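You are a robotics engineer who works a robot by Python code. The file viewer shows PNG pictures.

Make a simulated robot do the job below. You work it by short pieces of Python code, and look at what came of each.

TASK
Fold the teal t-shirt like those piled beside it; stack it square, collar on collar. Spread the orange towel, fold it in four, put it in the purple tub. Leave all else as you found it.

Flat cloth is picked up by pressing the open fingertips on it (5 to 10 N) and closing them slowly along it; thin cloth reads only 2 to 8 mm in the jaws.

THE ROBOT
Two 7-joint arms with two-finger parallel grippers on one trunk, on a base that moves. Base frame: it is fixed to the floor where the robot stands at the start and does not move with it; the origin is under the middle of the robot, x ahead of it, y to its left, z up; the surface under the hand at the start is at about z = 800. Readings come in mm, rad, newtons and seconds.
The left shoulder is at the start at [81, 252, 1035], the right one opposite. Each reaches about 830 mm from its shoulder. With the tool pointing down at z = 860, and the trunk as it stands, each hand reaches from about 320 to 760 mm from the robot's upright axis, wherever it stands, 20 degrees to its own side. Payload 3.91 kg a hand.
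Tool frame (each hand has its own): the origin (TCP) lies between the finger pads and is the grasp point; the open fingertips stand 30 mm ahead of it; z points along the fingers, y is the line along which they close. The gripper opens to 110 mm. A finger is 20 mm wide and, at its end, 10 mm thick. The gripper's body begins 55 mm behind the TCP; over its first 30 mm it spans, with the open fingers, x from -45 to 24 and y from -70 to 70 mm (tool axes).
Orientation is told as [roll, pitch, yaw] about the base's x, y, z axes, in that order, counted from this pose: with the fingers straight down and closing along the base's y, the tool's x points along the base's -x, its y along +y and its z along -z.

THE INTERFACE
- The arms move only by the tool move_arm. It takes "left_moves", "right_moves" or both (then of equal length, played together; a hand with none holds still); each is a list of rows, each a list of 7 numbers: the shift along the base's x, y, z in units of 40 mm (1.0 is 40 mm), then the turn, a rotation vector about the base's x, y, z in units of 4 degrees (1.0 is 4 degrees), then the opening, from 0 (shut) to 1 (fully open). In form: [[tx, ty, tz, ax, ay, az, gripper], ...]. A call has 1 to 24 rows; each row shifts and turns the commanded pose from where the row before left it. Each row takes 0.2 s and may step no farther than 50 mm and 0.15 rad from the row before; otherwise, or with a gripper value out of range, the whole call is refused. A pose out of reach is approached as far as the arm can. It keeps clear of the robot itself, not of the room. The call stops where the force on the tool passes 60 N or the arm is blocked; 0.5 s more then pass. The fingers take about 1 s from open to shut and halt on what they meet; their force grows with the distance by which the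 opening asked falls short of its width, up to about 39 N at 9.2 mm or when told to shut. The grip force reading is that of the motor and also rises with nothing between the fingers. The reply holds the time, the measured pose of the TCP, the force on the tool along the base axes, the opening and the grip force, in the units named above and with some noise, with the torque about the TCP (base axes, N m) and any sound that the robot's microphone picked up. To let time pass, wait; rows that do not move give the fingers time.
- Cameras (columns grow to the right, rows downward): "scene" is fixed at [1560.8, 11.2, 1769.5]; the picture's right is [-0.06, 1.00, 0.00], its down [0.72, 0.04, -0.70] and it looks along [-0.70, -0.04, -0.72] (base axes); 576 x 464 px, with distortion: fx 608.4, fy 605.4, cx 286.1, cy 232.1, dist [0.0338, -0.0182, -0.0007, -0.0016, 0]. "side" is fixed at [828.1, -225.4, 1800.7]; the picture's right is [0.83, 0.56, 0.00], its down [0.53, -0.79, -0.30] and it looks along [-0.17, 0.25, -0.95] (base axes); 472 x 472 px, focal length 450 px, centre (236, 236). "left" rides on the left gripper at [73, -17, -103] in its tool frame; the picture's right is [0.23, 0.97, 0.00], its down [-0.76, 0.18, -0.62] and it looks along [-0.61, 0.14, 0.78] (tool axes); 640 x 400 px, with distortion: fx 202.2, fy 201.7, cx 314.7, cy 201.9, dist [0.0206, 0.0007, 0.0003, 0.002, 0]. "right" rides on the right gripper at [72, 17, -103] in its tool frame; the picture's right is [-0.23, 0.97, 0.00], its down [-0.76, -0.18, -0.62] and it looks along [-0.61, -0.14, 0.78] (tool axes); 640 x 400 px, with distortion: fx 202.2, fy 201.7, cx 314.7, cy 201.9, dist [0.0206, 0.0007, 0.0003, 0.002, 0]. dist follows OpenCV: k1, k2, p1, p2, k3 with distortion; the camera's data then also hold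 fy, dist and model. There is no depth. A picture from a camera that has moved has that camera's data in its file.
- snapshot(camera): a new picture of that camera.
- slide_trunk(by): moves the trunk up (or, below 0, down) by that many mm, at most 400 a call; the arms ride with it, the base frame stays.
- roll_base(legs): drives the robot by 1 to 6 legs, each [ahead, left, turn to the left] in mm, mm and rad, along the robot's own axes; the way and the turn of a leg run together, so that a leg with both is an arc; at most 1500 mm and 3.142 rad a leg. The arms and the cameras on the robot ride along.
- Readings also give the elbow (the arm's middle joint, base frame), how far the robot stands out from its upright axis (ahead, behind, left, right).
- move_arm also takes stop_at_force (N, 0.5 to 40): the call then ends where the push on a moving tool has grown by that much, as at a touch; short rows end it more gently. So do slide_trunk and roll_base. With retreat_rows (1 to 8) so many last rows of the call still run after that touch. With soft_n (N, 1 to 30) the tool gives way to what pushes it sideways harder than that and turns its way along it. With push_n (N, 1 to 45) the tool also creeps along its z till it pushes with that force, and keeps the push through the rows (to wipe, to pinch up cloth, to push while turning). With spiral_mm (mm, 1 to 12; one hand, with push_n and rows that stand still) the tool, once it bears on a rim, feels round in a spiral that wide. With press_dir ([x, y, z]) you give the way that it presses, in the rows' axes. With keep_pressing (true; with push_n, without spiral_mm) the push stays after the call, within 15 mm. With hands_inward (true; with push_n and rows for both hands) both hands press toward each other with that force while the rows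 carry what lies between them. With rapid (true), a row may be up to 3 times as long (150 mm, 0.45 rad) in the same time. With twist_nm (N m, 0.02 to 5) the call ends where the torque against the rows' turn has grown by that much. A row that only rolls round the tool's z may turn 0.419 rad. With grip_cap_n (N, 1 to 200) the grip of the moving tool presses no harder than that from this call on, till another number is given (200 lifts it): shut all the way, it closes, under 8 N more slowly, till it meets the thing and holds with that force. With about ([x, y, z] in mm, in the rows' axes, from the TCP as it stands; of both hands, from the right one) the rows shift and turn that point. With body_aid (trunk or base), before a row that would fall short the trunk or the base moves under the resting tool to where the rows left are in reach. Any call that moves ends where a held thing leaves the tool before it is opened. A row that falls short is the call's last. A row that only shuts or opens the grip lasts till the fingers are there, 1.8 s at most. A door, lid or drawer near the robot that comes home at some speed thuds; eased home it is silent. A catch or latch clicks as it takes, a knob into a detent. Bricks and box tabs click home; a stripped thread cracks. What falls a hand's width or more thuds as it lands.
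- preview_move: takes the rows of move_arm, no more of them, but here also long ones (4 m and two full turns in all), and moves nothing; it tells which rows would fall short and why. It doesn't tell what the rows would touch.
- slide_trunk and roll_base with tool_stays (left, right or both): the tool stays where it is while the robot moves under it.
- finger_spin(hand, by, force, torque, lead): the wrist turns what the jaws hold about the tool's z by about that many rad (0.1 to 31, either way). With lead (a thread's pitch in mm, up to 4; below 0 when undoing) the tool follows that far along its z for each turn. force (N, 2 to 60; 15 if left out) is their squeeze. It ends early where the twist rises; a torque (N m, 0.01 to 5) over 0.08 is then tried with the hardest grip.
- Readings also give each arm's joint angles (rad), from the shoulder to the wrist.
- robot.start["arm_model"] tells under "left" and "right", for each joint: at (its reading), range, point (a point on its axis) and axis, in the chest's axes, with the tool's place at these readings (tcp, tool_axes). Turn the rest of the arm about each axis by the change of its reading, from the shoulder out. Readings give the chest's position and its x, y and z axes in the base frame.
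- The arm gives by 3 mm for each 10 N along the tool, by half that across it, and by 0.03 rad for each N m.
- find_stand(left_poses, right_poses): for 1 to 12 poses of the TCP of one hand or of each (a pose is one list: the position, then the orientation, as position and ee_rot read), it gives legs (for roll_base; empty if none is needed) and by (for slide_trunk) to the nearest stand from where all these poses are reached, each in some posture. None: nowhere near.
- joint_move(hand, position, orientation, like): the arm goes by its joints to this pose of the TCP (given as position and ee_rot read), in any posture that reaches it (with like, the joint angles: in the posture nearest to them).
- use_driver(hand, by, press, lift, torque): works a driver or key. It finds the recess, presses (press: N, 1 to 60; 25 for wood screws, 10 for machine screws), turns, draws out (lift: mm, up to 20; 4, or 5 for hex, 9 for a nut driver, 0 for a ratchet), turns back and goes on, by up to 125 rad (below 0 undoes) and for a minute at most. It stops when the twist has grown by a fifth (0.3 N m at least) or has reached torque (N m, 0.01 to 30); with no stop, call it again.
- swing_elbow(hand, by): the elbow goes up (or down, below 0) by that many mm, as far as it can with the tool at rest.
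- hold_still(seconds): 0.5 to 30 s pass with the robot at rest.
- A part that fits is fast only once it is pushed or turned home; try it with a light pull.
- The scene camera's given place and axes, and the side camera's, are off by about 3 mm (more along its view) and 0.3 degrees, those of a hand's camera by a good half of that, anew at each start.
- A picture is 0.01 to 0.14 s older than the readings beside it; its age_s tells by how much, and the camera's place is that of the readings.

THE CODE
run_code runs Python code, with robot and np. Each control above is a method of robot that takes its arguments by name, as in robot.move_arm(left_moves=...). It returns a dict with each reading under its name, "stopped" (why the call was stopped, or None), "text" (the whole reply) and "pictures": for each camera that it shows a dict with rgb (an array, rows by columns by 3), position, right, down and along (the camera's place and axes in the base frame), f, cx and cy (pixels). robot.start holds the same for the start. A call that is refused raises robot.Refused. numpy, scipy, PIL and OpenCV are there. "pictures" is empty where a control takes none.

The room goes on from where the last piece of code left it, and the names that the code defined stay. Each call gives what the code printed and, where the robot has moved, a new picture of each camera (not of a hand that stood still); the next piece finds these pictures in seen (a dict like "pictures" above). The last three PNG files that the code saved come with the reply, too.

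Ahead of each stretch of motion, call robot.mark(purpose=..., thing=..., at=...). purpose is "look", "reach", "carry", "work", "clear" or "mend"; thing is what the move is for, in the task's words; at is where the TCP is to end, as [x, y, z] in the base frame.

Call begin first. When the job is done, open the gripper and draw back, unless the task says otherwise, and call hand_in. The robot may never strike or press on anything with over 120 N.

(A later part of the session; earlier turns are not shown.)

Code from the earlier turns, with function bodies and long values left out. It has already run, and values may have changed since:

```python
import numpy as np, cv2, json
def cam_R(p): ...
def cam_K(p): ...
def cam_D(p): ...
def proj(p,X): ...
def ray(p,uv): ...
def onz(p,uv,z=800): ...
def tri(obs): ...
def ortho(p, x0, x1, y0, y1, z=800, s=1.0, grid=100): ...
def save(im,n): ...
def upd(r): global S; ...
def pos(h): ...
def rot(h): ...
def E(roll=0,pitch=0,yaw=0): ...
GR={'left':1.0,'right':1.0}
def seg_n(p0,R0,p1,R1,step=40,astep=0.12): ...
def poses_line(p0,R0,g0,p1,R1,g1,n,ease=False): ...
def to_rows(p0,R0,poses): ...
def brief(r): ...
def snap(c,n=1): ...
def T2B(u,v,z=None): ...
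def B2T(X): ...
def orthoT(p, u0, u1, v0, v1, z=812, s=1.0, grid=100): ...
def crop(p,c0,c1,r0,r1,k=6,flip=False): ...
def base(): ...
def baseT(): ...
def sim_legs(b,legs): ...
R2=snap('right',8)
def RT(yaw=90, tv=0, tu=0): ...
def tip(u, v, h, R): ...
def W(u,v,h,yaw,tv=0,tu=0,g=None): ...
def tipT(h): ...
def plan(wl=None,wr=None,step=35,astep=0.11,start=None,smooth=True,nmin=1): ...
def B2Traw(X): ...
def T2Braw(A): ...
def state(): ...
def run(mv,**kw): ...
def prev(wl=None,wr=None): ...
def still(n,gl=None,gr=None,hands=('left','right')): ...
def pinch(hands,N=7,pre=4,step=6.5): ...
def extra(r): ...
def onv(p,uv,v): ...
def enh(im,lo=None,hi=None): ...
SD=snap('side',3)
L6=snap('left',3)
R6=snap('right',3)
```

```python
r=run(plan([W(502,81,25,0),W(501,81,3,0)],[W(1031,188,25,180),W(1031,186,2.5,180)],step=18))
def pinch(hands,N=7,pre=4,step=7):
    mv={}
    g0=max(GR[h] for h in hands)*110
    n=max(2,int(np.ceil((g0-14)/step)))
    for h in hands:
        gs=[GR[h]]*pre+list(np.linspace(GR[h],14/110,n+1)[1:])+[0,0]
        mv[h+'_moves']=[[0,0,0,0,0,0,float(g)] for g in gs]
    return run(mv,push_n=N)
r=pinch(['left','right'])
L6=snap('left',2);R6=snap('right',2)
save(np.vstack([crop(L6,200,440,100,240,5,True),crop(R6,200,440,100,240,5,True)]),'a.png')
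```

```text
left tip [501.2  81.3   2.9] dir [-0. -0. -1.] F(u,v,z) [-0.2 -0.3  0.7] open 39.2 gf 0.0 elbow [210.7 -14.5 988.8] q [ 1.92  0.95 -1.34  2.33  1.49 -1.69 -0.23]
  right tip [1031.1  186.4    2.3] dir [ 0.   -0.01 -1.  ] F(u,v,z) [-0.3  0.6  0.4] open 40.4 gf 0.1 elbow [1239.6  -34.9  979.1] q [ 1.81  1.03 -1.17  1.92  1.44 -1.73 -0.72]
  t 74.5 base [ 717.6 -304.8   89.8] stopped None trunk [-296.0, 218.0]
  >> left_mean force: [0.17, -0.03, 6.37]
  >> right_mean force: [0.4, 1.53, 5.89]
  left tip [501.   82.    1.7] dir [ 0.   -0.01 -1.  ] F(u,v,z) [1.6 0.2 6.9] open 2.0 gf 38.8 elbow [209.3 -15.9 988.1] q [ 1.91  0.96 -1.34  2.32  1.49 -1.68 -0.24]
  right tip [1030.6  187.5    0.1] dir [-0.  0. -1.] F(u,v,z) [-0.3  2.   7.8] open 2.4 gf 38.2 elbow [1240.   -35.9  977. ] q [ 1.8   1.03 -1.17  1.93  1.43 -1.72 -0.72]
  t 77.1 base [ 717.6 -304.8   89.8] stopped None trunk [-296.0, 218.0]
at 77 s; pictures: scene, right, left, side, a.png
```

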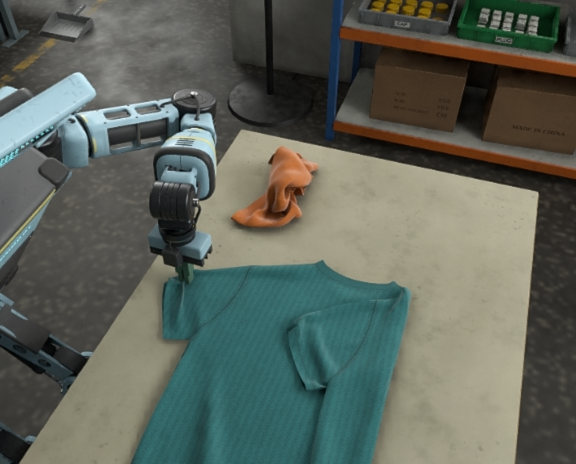

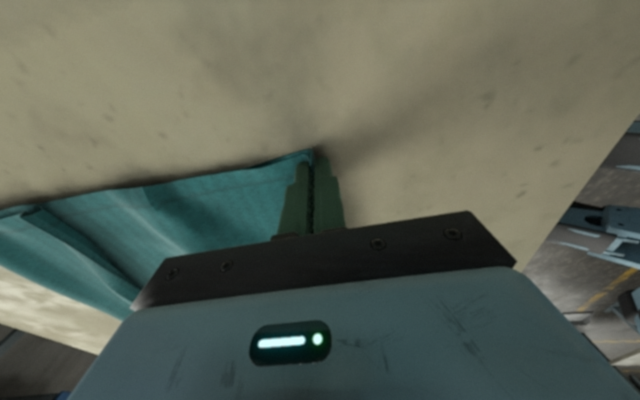

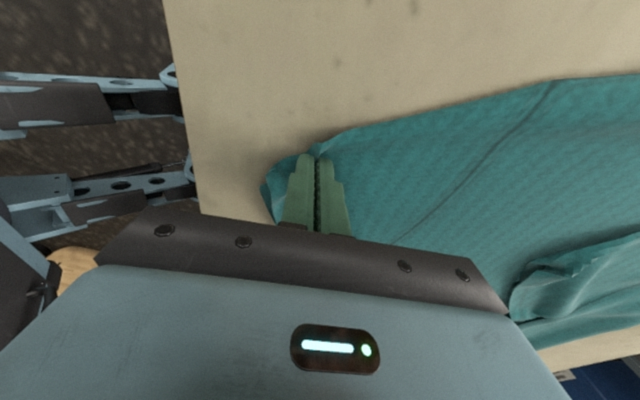

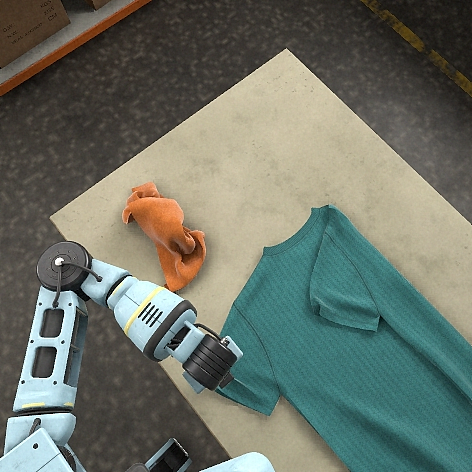

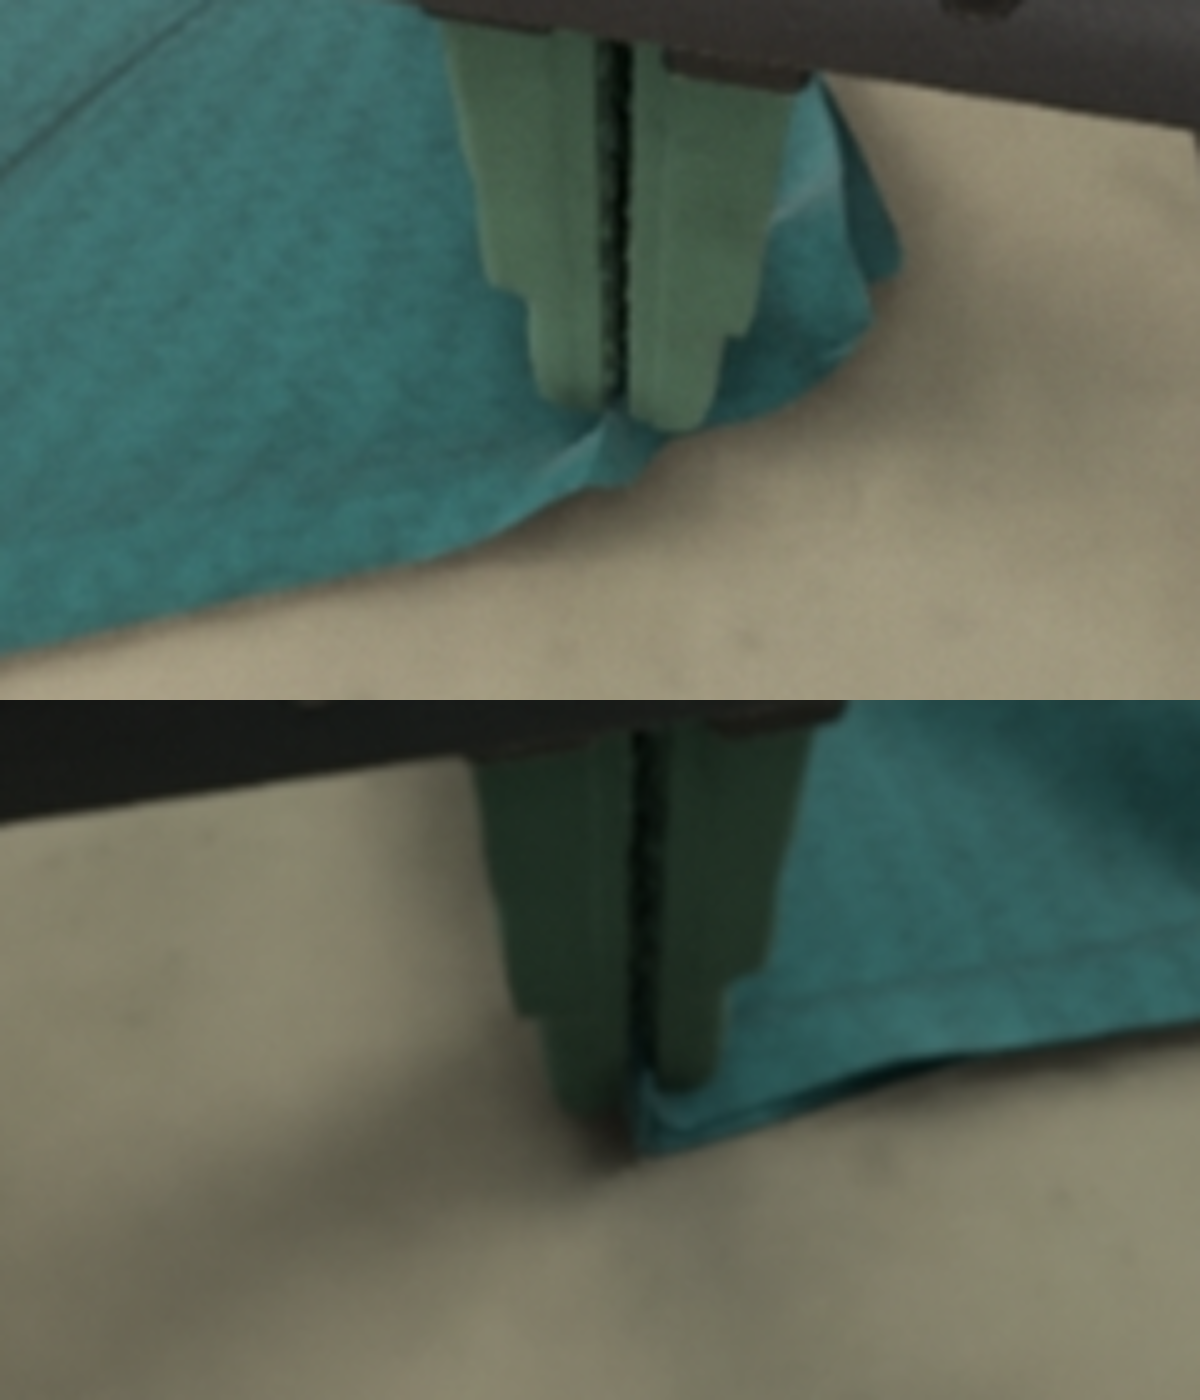

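```python
wl=[W(501,82,18,0),W(502,125,95,0),W(503,225,160,0,4),W(504,330,135,0,10),W(505,400,72,0,17)]
wr=[W(1034,170,16,180),W(1034,190,55,180),W(1034,245,85,180),W(1034,300,72,180),W(1034,335,42,180)]
t=prev(wl+[W(505,460,16,0,24)],wr+[W(1034,365,14,180)])
robot.mark(purpose='work',thing='teal t-shirt: fold the near side in',at=tip(505,454,16,RT(0,24)).tolist())
if 'every' in t:
    r=run(plan(wl,wr,step=24))
    SD=snap('side',3);R6=snap('right',3);SC=snap('scene',3)
    save(np.hstack([orthoT(SD,300,1000,100,620,z=803,s=1.2,grid=50),orthoT(R6,850,1120,100,620,z=803,s=1.2,grid=50)]),'a.png')
```

```text
every row is in reach
  left tip [504.7 399.5  69.1] dir [-0.01  0.29 -0.96] F(u,v,z) [ 0.6 -0.2  0.7] open 2.0 gf 38.9 elbow [ 333.4   81.5 1049.1] q [ 2.2   0.49 -1.49  1.19  1.37 -1.45 -0.87]
  right tip [1033.6  333.8   38.2] dir [-0.   -0.01 -1.  ] F(u,v,z) [-0.1 -0.3  0.1] open 2.4 gf 38.9 elbow [1153.2   55.2 1014. ] q [ 2.06  0.67 -1.3   1.19  1.43 -1.74 -1.07]
  t 81.2 base [ 717.6 -304.8   89.8] stopped None trunk [-296.0, 218.0]
at 81 s; pictures: scene, right, left, side, a.png
```

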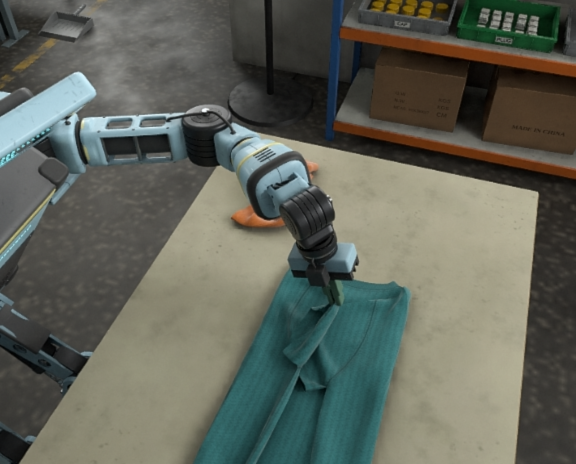

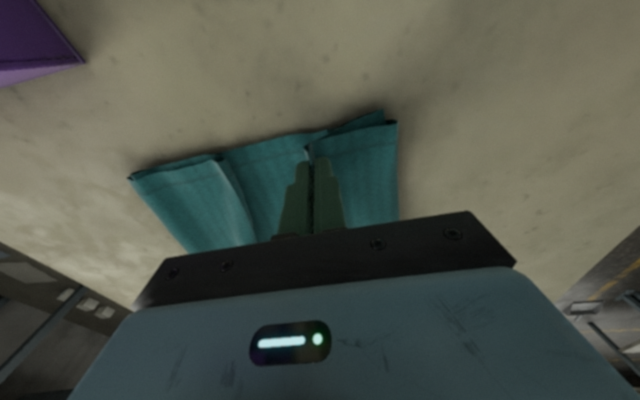

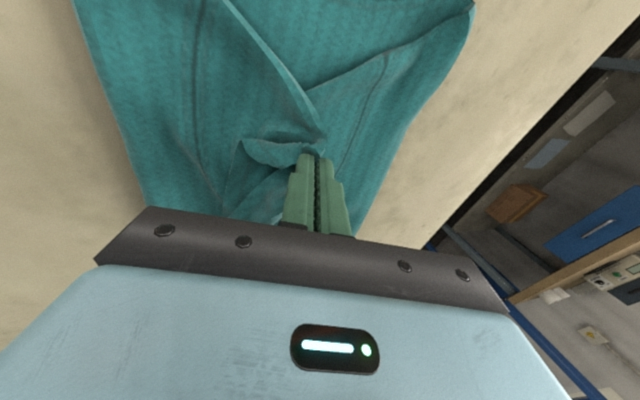

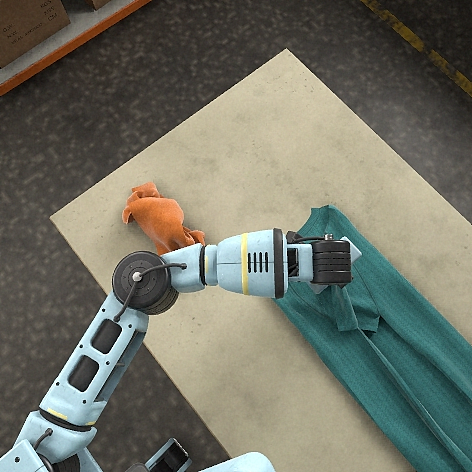

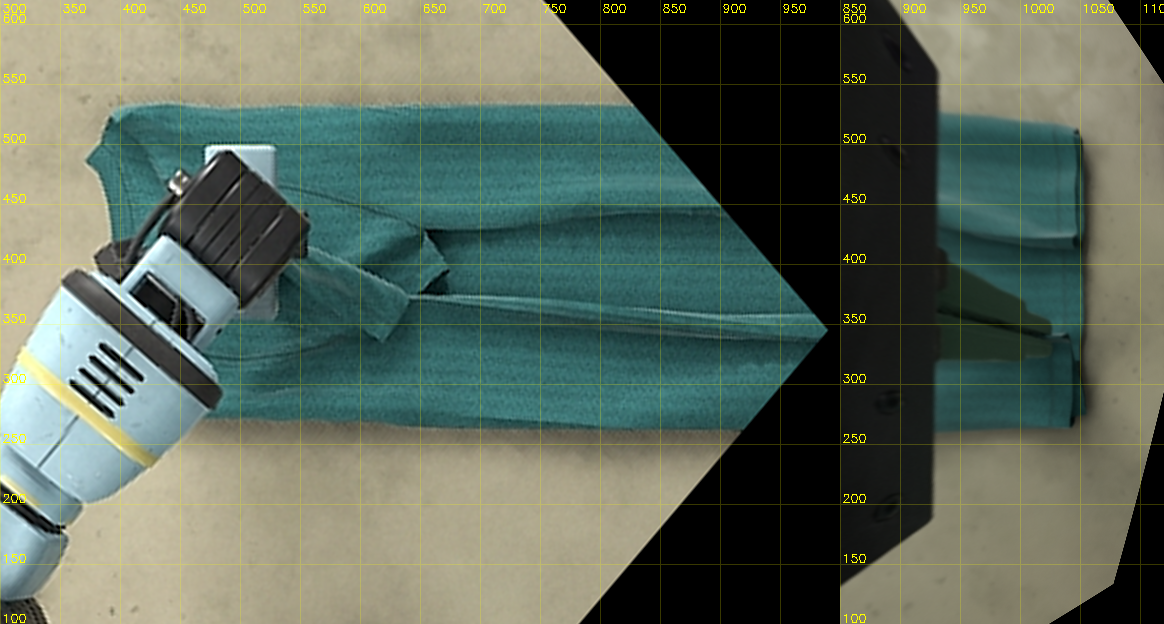

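```python
r=run(plan([W(504,428,42,0,20),W(503,446,19,0,22)],[W(1036,348,26,180),W(1037,357,14,180)],step=14))
SD=snap('side',3);R6=snap('right',3);L6=snap('left',3)
save(np.hstack([orthoT(L6,330,600,100,620,z=803,s=1.1,grid=50),orthoT(SD,350,1000,100,620,z=803,s=1.1,grid=50),orthoT(R6,900,1120,100,620,z=803,s=1.1,grid=50)]),'a.png')
```

```text
left tip [503.3 445.7  19.1] dir [-0.    0.37 -0.93] F(u,v,z) [ 0.5 -0.5  0.9] open 2.0 gf 38.8 elbow [ 357.8   90.2 1020.1] q [ 2.1   0.41 -1.5   1.    1.28 -1.27 -0.96]
  right tip [1037.5  357.3   14.4] dir [ 0. -0. -1.] F(u,v,z) [-0.6  0.   0. ] open 2.4 gf 39.2 elbow [1134.6   65.5 1005.9] q [ 2.03  0.61 -1.31  1.05  1.39 -1.68 -1.15]
  t 82.9 base [ 717.6 -304.8   89.8] stopped None trunk [-296.0, 218.0]
at 83 s; pictures: scene, right, left, side, a.png
```

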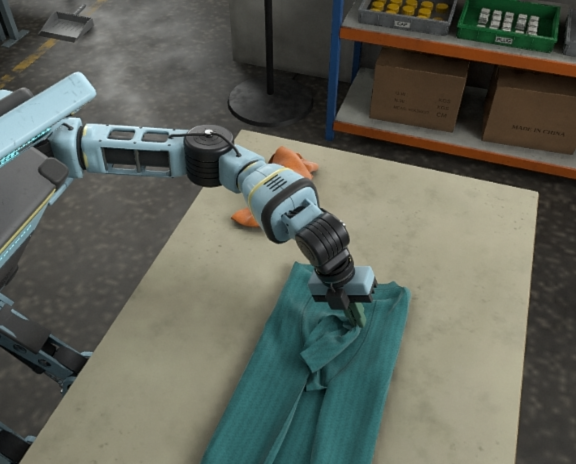

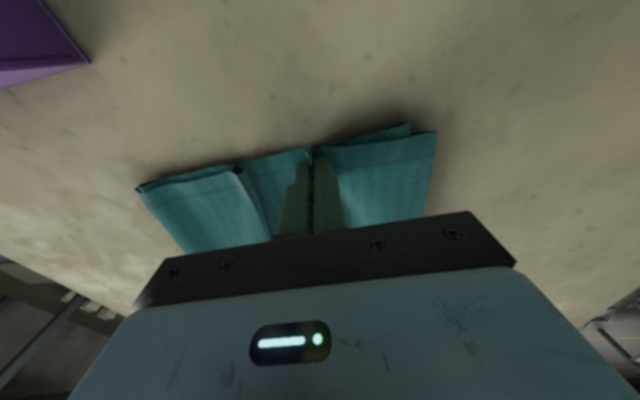

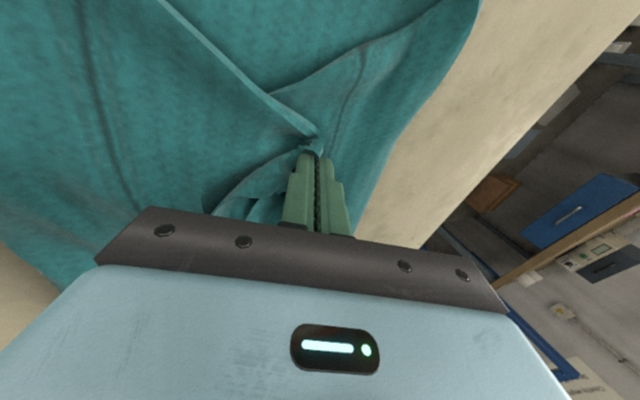

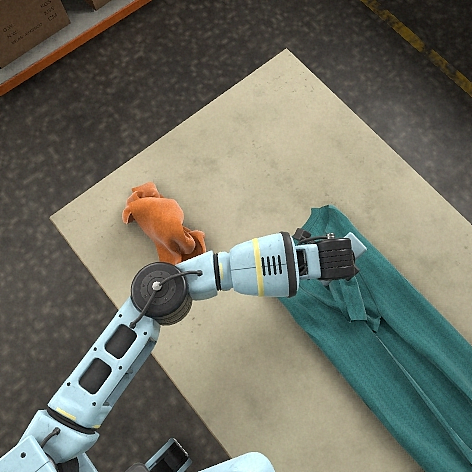

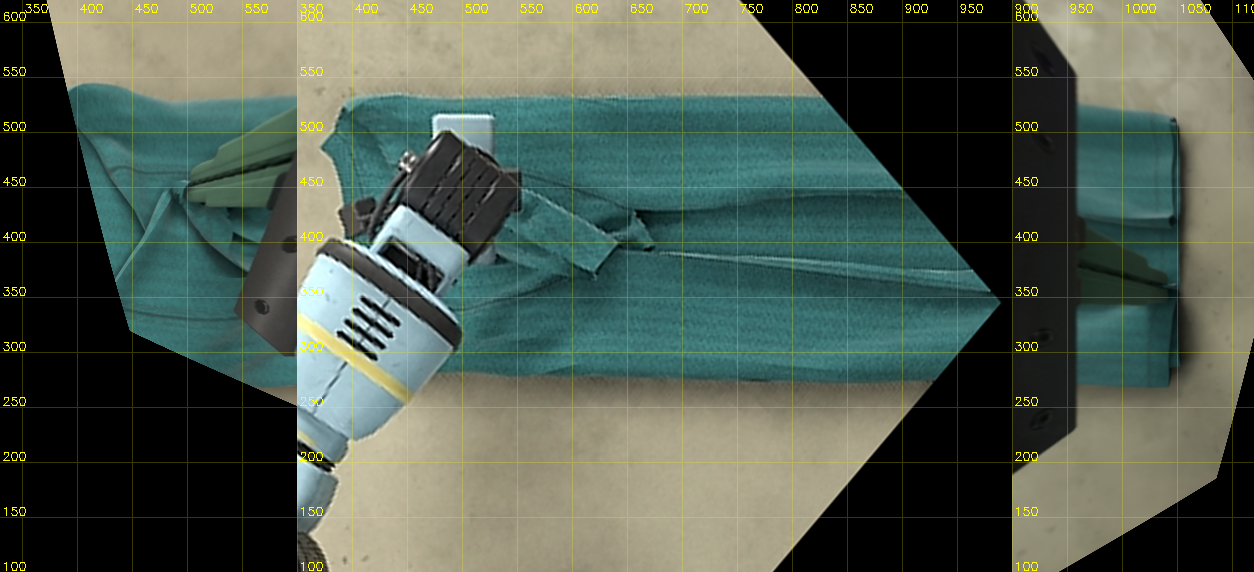

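```python
robot.mark(purpose='clear',thing='teal t-shirt, near side folded',at=tip(503,440,110,RT(0,15)).tolist())
r=run(plan([W(503,441,17,0,22,g=0),W(503,443,20,0,22,g=0.2),W(503,448,28,0,22,g=0.3)],[W(1037,352,11,180,g=0),W(1037,354,12,180,g=0.2),W(1037,358,20,180,g=0.3)],nmin=6))
wl=[W(505,440,75,5,20,g=0.45),W(520,370,130,60,5),W(540,340,140,115,0)]
wr=[W(1037,355,70,180,g=0.45),W(1030,330,170,180),W(1020,300,270,180)]
t=prev(wl,wr)
def legs_to(u,v,hd):
    b=baseT(); t=np.radians(hd-b[2]); h=np.radians(b[2]); d=np.array([u-b[0],v-b[1]])
    d=np.array([d@[np.cos(h),np.sin(h)],d@[-np.sin(h),np.cos(h)]])
    if abs(t)>1e-4:
        M=np.array([[np.sin(t),-(1-np.cos(t))],[1-np.cos(t),np.sin(t)]])/t; d=np.linalg.solve(M,d)
    return [[float(d[0]),float(d[1]),float(t)]]
print(robot.find_stand(left_poses=[list(W(1035,492,0,90)[0])+list(RT(90).as_euler('xyz'))],right_poses=[list(W(1035,293,0,90)[0])+list(RT(90).as_euler('xyz'))])['text'])
if 'every' in t:
    robot.mark(purpose='reach',thing='teal t-shirt, hem',at=tip(1035,492,0,RT(90)).tolist())
    r=run(plan(wl,wr,step=38,astep=0.135))
    lg=legs_to(875,-215,65); sim_legs(base(),lg)
    r=upd(robot.roll_base(legs=lg)); extra(r); state()
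```

```text
left tip [503.2 448.7  28. ] dir [ 0.    0.38 -0.93] F(u,v,z) [ 0.6 -0.2  0.7] open 32.8 gf 0.1 elbow [ 360.8   92.  1022.8] q [ 2.11  0.4  -1.48  0.99  1.28 -1.28 -0.97]
  right tip [1037.3  358.1   19.9] dir [-0. -0. -1.] F(u,v,z) [-0.1  0.2 -0.6] open 32.8 gf 0.0 elbow [1134.6   66.4 1009.1] q [ 2.04  0.61 -1.31  1.04  1.39 -1.69 -1.16]
  t 84.7 base [ 717.6 -304.8   89.8] stopped None trunk [-296.0, 218.0]
every row is in reach
legs: [[225.0, -450.0, 0.0]]
by: 0.0
  left tip [539.1 339.8 140.1] dir [-0.   -0.01 -1.  ] F(u,v,z) [-0.3 -0.1  0. ] open 49.8 gf 0.1 elbow [ 374.6   93.8 1075.9] q [ 2.27  0.36 -1.34  1.04  1.53 -1.86  1.13]
  right tip [1019.8  299.4  269.7] dir [-0.  0. -1.] F(u,v,z) [-0.3  0.4 -0.1] open 49.6 gf 0.1 elbow [1130.3   43.5 1155. ] q [ 2.58  0.6  -1.5   1.06  1.73 -2.   -1.06]
  t 88.7 base [ 717.6 -304.8   89.8] stopped None trunk [-296.0, 218.0]
[ 875. -215.] 65.0
  left tip [985.3 446.1 139.8] dir [-0.   -0.01 -1.  ] F(u,v,z) [-0.3 -0.3  0.2] open 49.8 gf 0.0 elbow [ 732.3  292.1 1076.1] q [ 2.27  0.36 -1.34  1.05  1.53 -1.85  1.12]
  right tip [1404.3  207.   269.7] dir [ 0.  0. -1.] F(u,v,z) [ 0.  -0.1  0. ] open 49.6 gf 0.1 elbow [1395.3  -71.2 1155. ] q [ 2.58  0.59 -1.5   1.05  1.73 -2.   -1.06]
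  t 90.8 base [ 876.1 -212.    65.1] stopped None trunk [-296.0, 218.0]
at 91 s; pictures: scene, right, left, side
```

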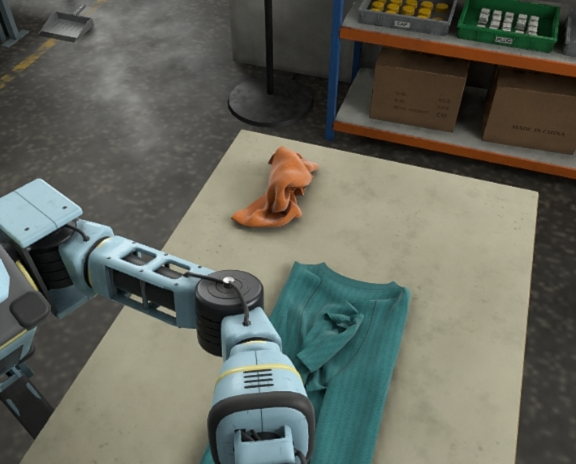

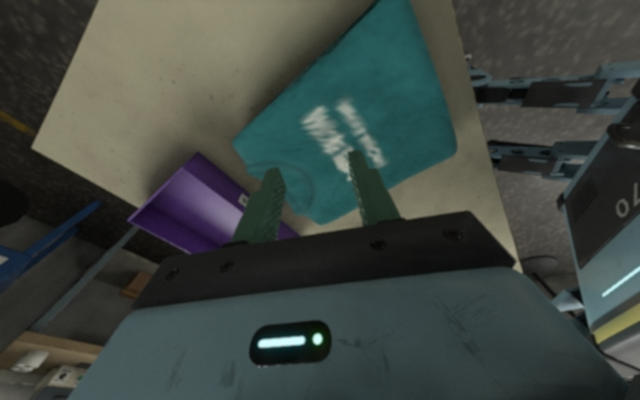

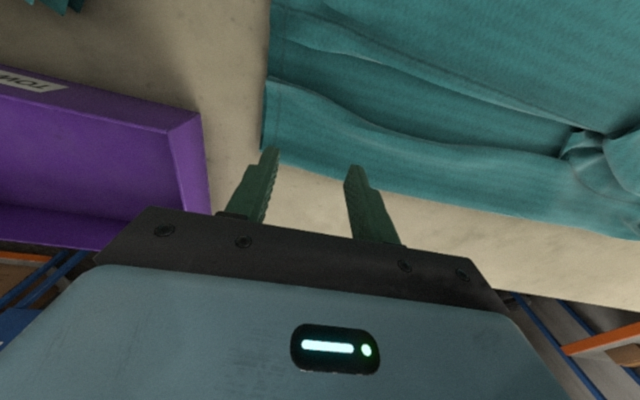

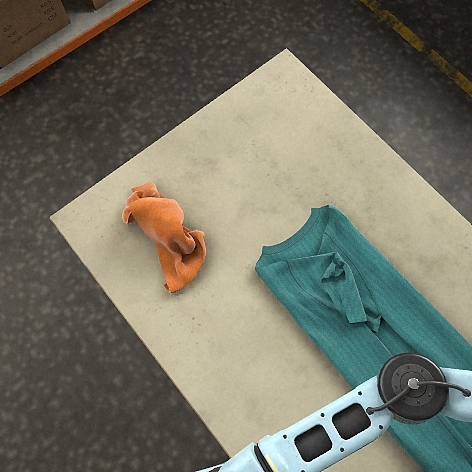

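```python
R7=snap('right',8);L7=snap('left',5);SD=snap('side',4)
save(np.hstack([orthoT(R7,1100,1500,0,460,z=857,s=1.6,grid=50),orthoT(R2,1100,1500,0,460,z=857,s=1.6,grid=50)]),'a.png')
save(np.hstack([orthoT(SD,330,800,220,600,z=804,s=1.5,grid=50),orthoT(L7,800,1220,220,600,z=804,s=1.5,grid=50)]),'b.png')
save(crop(R7,120,480,0,260,3.5),'c.png')
print(B2T([R7['position'],L7['position']]))
```

```text
[[1463.   161.1 1201.7]
 [1003.2  373.9 1071.5]]
at 91 s; pictures: a.png, b.png, c.png
```

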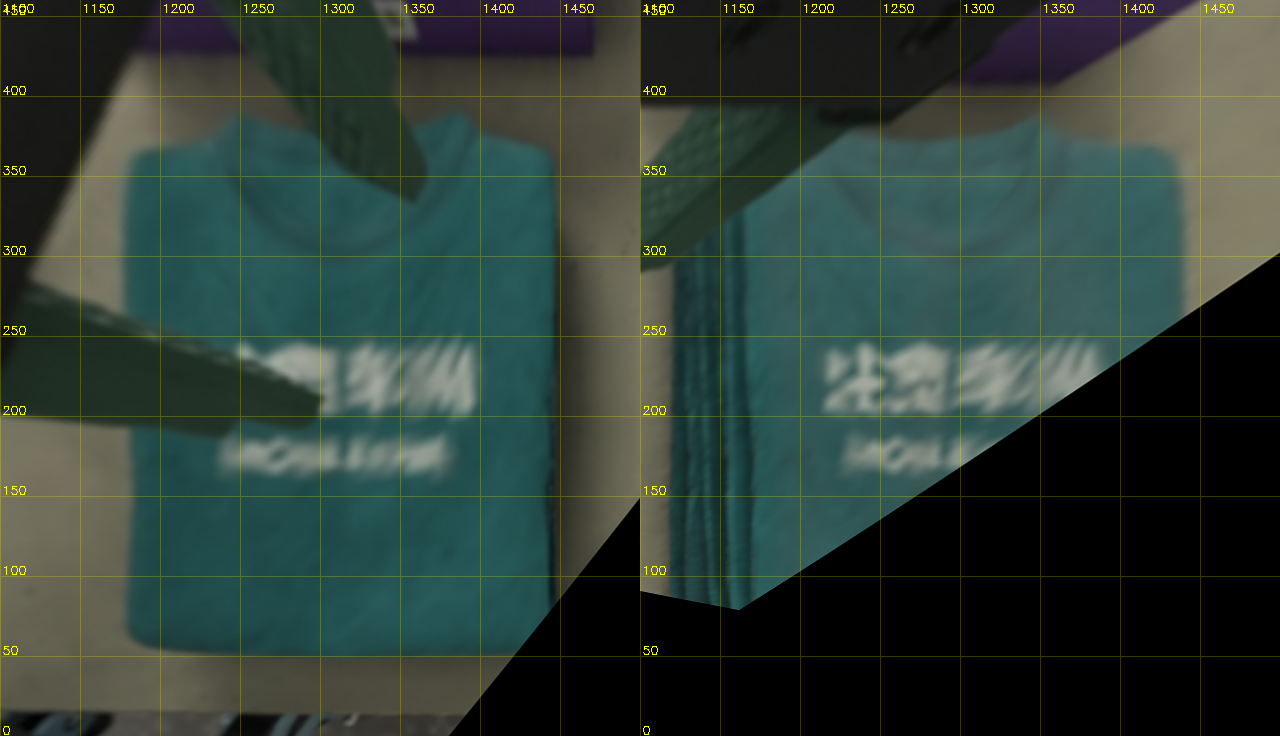

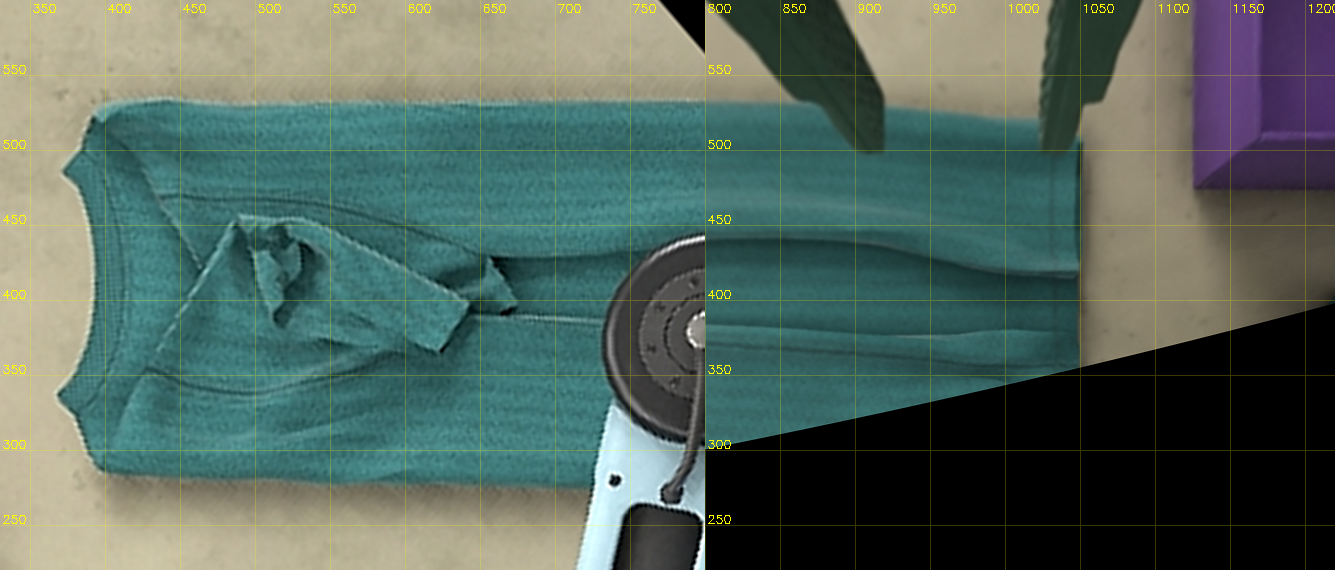

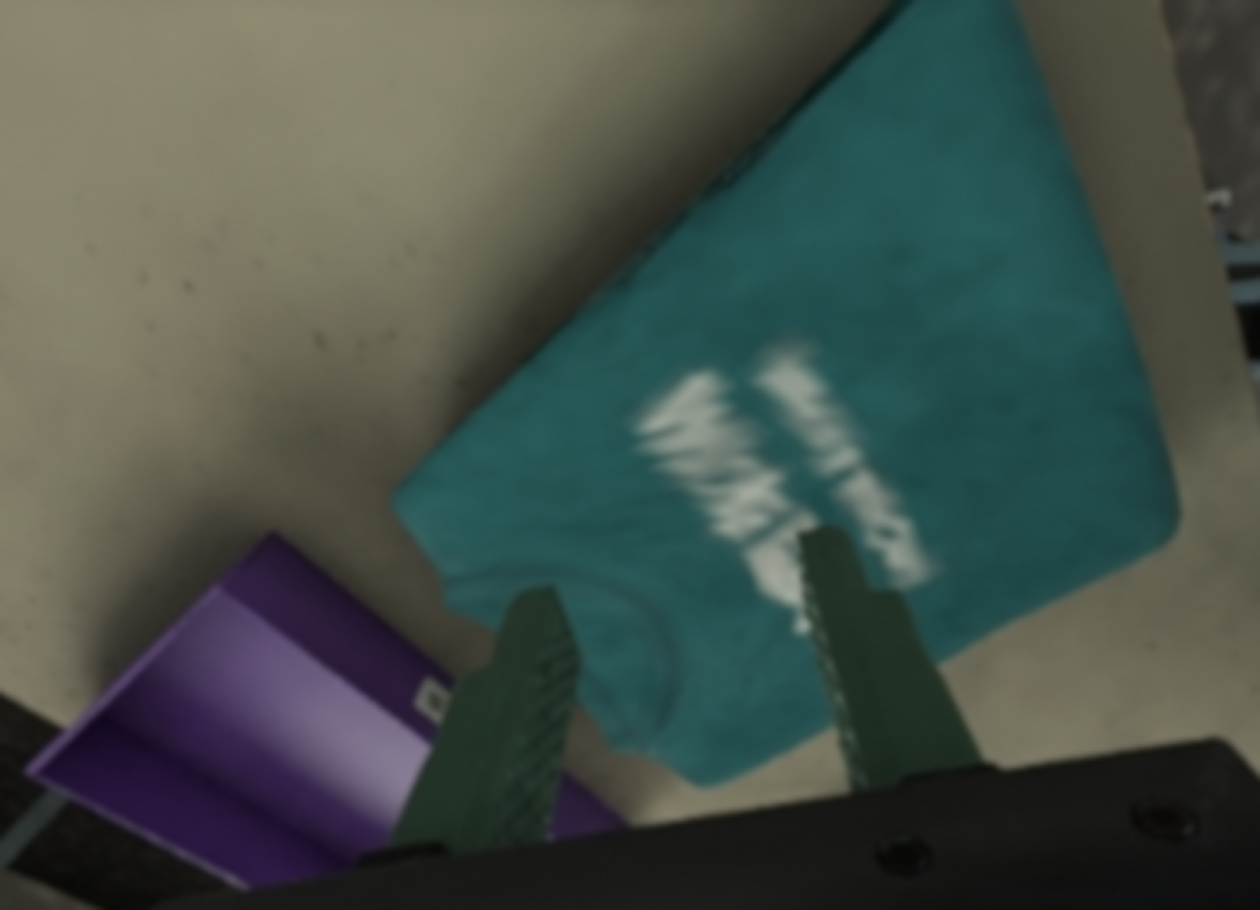

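```python
G=46/110
wl=[W(1010,475,100,90,0,-2,g=G),W(1032,493,35,90,0,-5)]
wr=[W(1150,265,150,110,0,-2,g=G),W(1033,292,35,90,0,-5)]
t=prev(wl+[W(1032,493,0,90,0,-5),W(925,495,180,90),W(797,500,25,90)],wr+[W(1033,292,0,90,0,-5),W(925,295,180,90),W(797,300,25,90)])
if 'every' in t:
    r=run(plan(wl,wr,step=38,astep=0.12))
    R8=snap('right',4);L8=snap('left',4)
    save(np.hstack([orthoT(L8,950,1130,400,560,z=804,s=3.5,grid=20),orthoT(R8,950,1130,220,380,z=804,s=3.5,grid=20)]),'a.png')
```

```text
left hand would fall short: row 2, 3 (row 2: the arm is stretched; short by 4.0 mm and 0.0 rad; another posture of the arm reaches the last pose; with body_aid the robot looks for a place from which the rows are in reach)
right hand would fall short: row 4, 5 (row 4: the arm would meet the robot's body; short by 63.0 mm and 0.035 rad; no clear posture reaches the last pose from here; it does with the base 141.0 mm ahead and 141.0 to the left; with body_aid the robot looks for a place from which the rows are in reach)
at 91 s; pictures: scene, side
```

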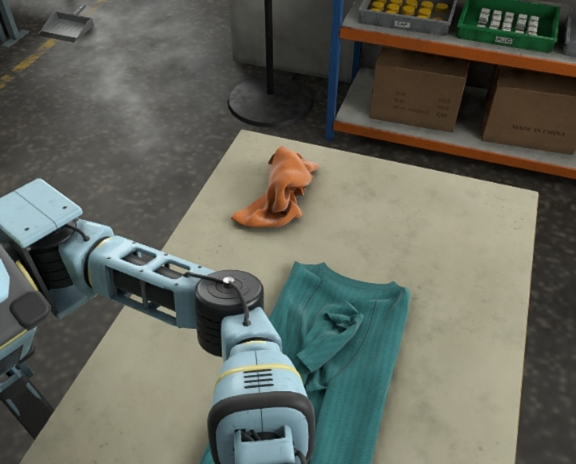

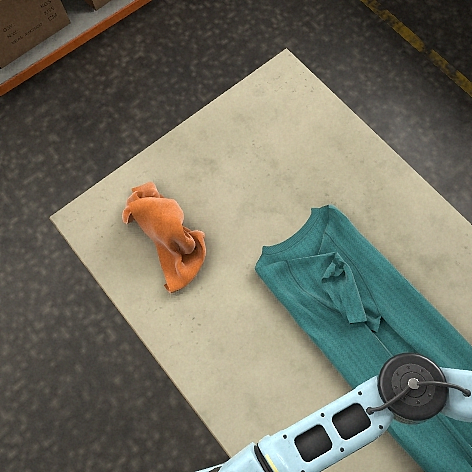

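```python
def ptest(wl,wr):
    mv={}
    for h,w in(('left',wl),('right',wr)):
        if w: mv[h+'_moves']=to_rows(pos(h),rot(h),[(p,R,GR[h] if g is None else g) for p,R,g in w])
    t=robot.preview_move(**mv)['text']
    return ' | '.join(l.split(';')[0].replace('hand would fall short','')+';'+(l.split(';')[1] if ';' in l else '') for l in t.split('\n'))
bl=[W(1010,475,100,90,2,-2),W(1032,490,35,90,3,-5),W(1032,490,0,90,3,-5)]
br=[W(1150,265,150,110,0,-2),W(1033,292,35,90,0,-5),W(1033,292,0,90,0,-5)]
print(ptest(bl,br))
for u,h in[(980,120),(940,180),(900,180),(850,100),(810,25)]:
    for tl,tr,tvr in[(0,0,0),(0,-20,0),(15,-20,0),(15,-30,0),(0,-20,15),(20,-10,20)]:
        print(u,h,tl,tr,tvr,ptest(bl+[W(u,492,h,90,3,tl)],br+[W(u,294,h,90,tvr,tr)]))
```

```text
every row is in reach;
980 120 0 0 0 every row is in reach;
980 120 0 -20 0 every row is in reach;
980 120 15 -20 0 every row is in reach;
980 120 15 -30 0 every row is in reach;
980 120 0 -20 15 every row is in reach;
980 120 20 -10 20 every row is in reach;
940 180 0 0 0 right : row 4 (row 4: the arm would meet the robot's body; short by 61.0 mm and 0.035 rad
940 180 0 -20 0 every row is in reach;
940 180 15 -20 0 every row is in reach;
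940 180 15 -30 0 every row is in reach;
940 180 0 -20 15 every row is in reach;
940 180 20 -10 20 every row is in reach;
900 180 0 0 0 right : row 4 (row 4: the arm would meet the robot's body; short by 100.0 mm and 0.035 rad
900 180 0 -20 0 right : row 4 (row 4: the arm would meet the robot's body; short by 11.0 mm and 0.017 rad
900 180 15 -20 0 right : row 4 (row 4: the arm would meet the robot's body; short by 11.0 mm and 0.017 rad
900 180 15 -30 0 every row is in reach;
900 180 0 -20 15 every row is in reach;
900 180 20 -10 20 every row is in reach;
850 100 0 0 0 right : row 4 (row 4: the arm would meet the robot's body; short by 111.0 mm and 0.052 rad
850 100 0 -20 0 right : row 4 (row 4: the arm would meet the robot's body; short by 40.0 mm and 0.052 rad
850 100 15 -20 0 right : row 4 (row 4: the arm would meet the robot's body; short by 40.0 mm and 0.052 rad
850 100 15 -30 0 every row is in reach;
850 100 0 -20 15 every row is in reach;
850 100 20 -10 20 right : row 4 (row 4: the arm would meet the robot's body; short by 40.0 mm and 0.07 rad
810 25 0 0 0 right : row 4 (row 4: the arm would meet the robot's body; short by 131.0 mm and 0.052 rad
810 25 0 -20 0 right : row 4 (row 4: the arm would meet the robot's body; short by 74.0 mm and 0.087 rad
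810 25 15 -20 0 right : row 4 (row 4: the arm would meet the robot's body; short by 74.0 mm and 0.087 rad
810 25 15 -30 0 right : row 4 (row 4: the arm would meet the robot's body; short by 25.0 mm and 0.052 rad
810 25 0 -20 15 right : row 4 (row 4: the arm would meet the robot's body; short by 30.0 mm and 0.052 rad
810 25 20 -10 20 right : row 4 (row 4: the arm would meet the robot's body; short by 73.0 mm and 0.122 rad
at 91 s; pictures: scene, side
```

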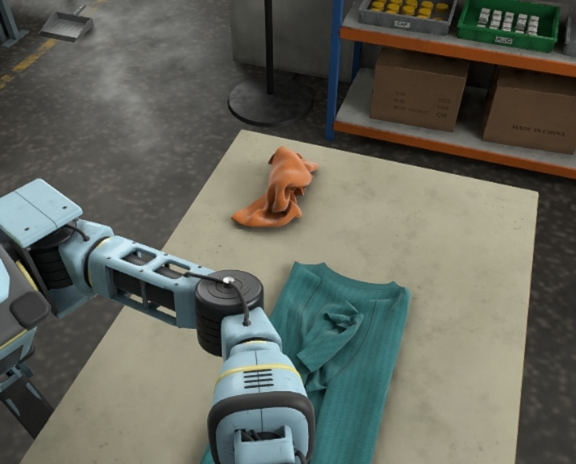

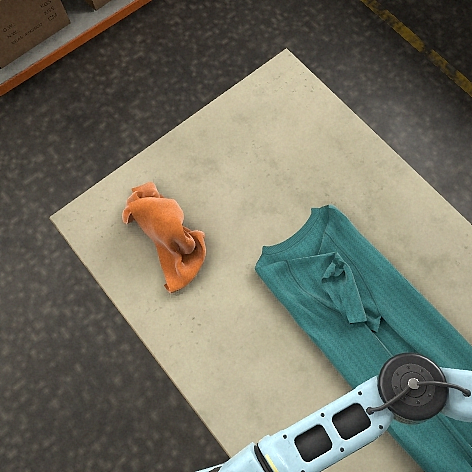

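```python
wl=[W(1010,475,100,90,2,-2,g=G),W(1032,490,32,90,3,-5)]
wr=[W(1150,265,150,110,0,-2,g=G),W(1033,292,32,90,0,-5)]
r=run(plan(wl,wr,step=38,astep=0.12))
R8=snap('right',4);L8=snap('left',4)
save(np.hstack([orthoT(L8,950,1130,400,560,z=804,s=3.5,grid=20),orthoT(R8,950,1130,220,380,z=804,s=3.5,grid=20)]),'a.png')
```

```text
left tip [1031.8  489.8   31.7] dir [-0.08  0.05 -1.  ] F(u,v,z) [-0.1  0.1  0.5] open 46.8 gf 0.2 elbow [ 829.8  263.4 1036. ] q [ 2.15  0.05 -1.44  0.52  1.36 -1.66  0.88]
  right tip [1032.7  291.7   32.3] dir [-0.09 -0.   -1.  ] F(u,v,z) [ 0.4 -0.1  0. ] open 46.8 gf 0.0 elbow [1256.8   63.6 1078. ] q [ 2.3   0.03 -1.72  1.31  1.81 -1.4   0.82]
  t 93.7 base [ 876.3 -211.9   65.1] stopped None trunk [-296.0, 218.0]
at 94 s; pictures: scene, right, left, side, a.png
```

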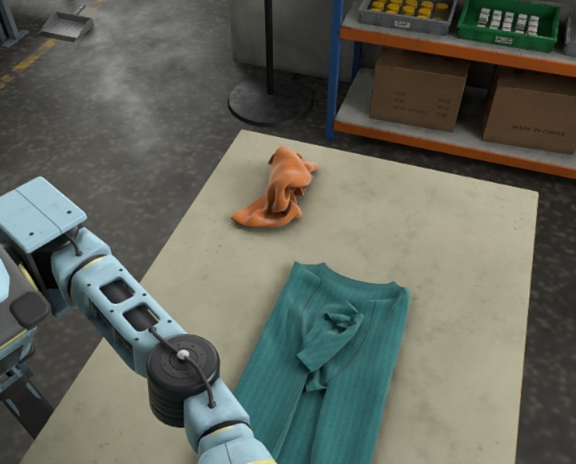

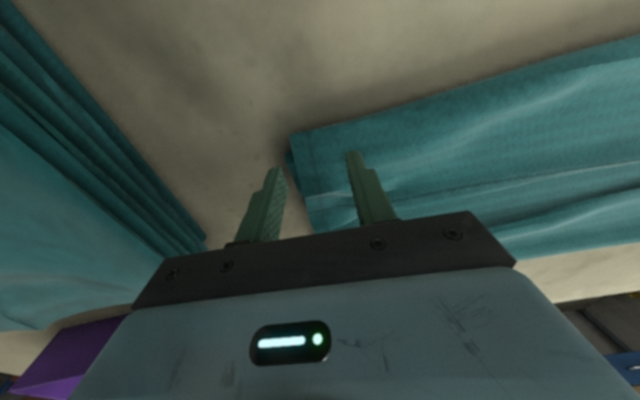

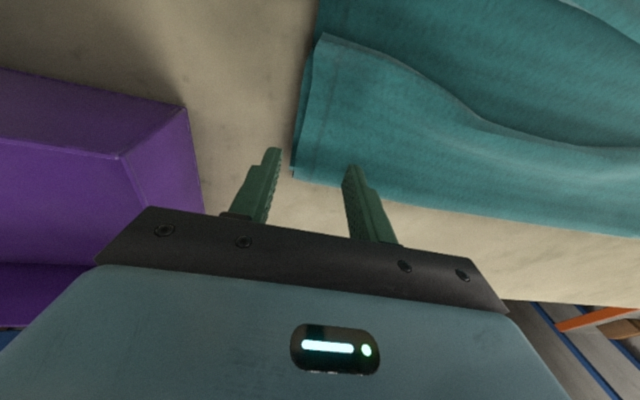

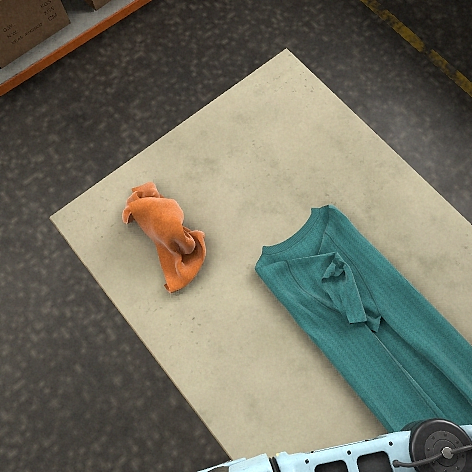

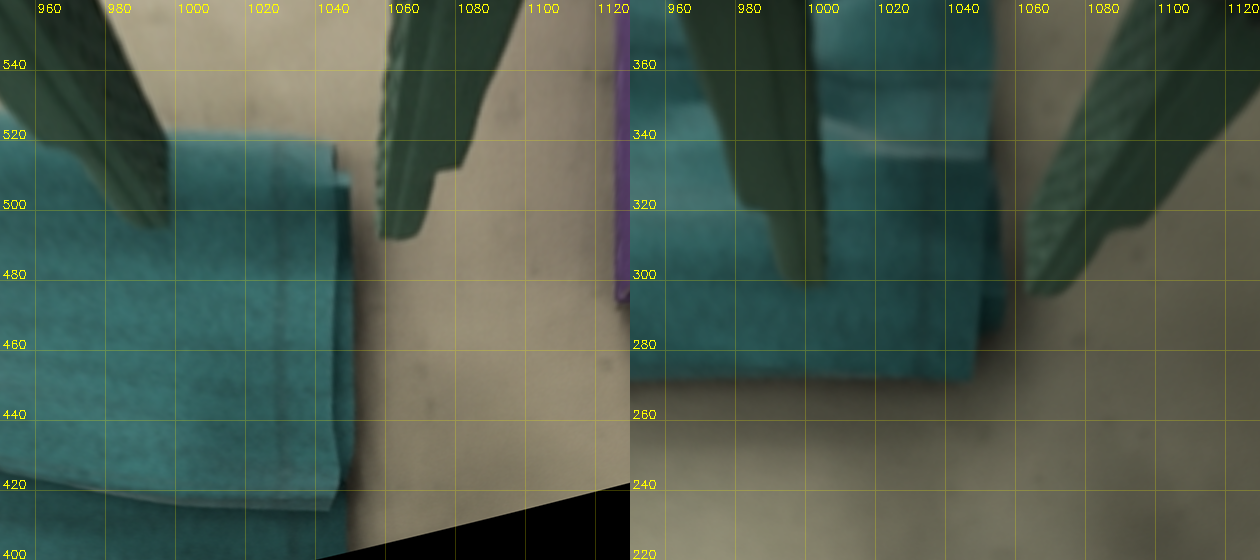

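```python
r=run(plan([W(1033,490,4.5,90,3,-5)],[W(1038,300,4,90,0,-5)],step=14))
r=pinch(['left','right'],N=7,step=6)
L6=snap('left',2);R6=snap('right',2)
save(np.vstack([crop(L6,200,440,100,240,5,True),crop(R6,200,440,100,240,5,True)]),'a.png')
```

```text
left tip [1033.3  489.8    5. ] dir [-0.09  0.06 -0.99] F(u,v,z) [ 0.1 -0.3  1.3] open 46.8 gf 0.0 elbow [ 832.4  262.  1022. ] q [ 2.11  0.05 -1.44  0.52  1.34 -1.62  0.9 ]
  right tip [1038.   299.9    3.9] dir [-0.09 -0.   -1.  ] F(u,v,z) [-0.1  0.1  0.4] open 46.8 gf 0.3 elbow [1254.7   66.1 1060. ] q [ 2.25  0.02 -1.74  1.26  1.77 -1.37  0.79]
  t 94.7 base [ 876.3 -211.9   65.1] stopped None trunk [-296.0, 218.0]
  >> left_mean force: [-1.68, 0.65, 6.81]
  >> right_mean force: [-2.18, 0.66, 6.84]
  left tip [1031.3  490.2    3.1] dir [-0.1   0.06 -0.99] F(u,v,z) [-1.5  0.1  7.1] open 5.6 gf 6.3 elbow [ 834.5  260.7 1020.1] q [ 2.1   0.04 -1.44  0.49  1.33 -1.62  0.89]
  right tip [1035.   299.8    0.9] dir [-0.09 -0.   -1.  ] F(u,v,z) [-2.9 -0.9  8.1] open 7.4 gf 5.8 elbow [1253.6   66.7 1055.2] q [ 2.24  0.01 -1.74  1.25  1.76 -1.37  0.78]
  t 103.1 base [ 876.4 -212.    65.1] stopped None trunk [-296.0, 218.0]
at 103 s; pictures: scene, right, left, side, a.png
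```

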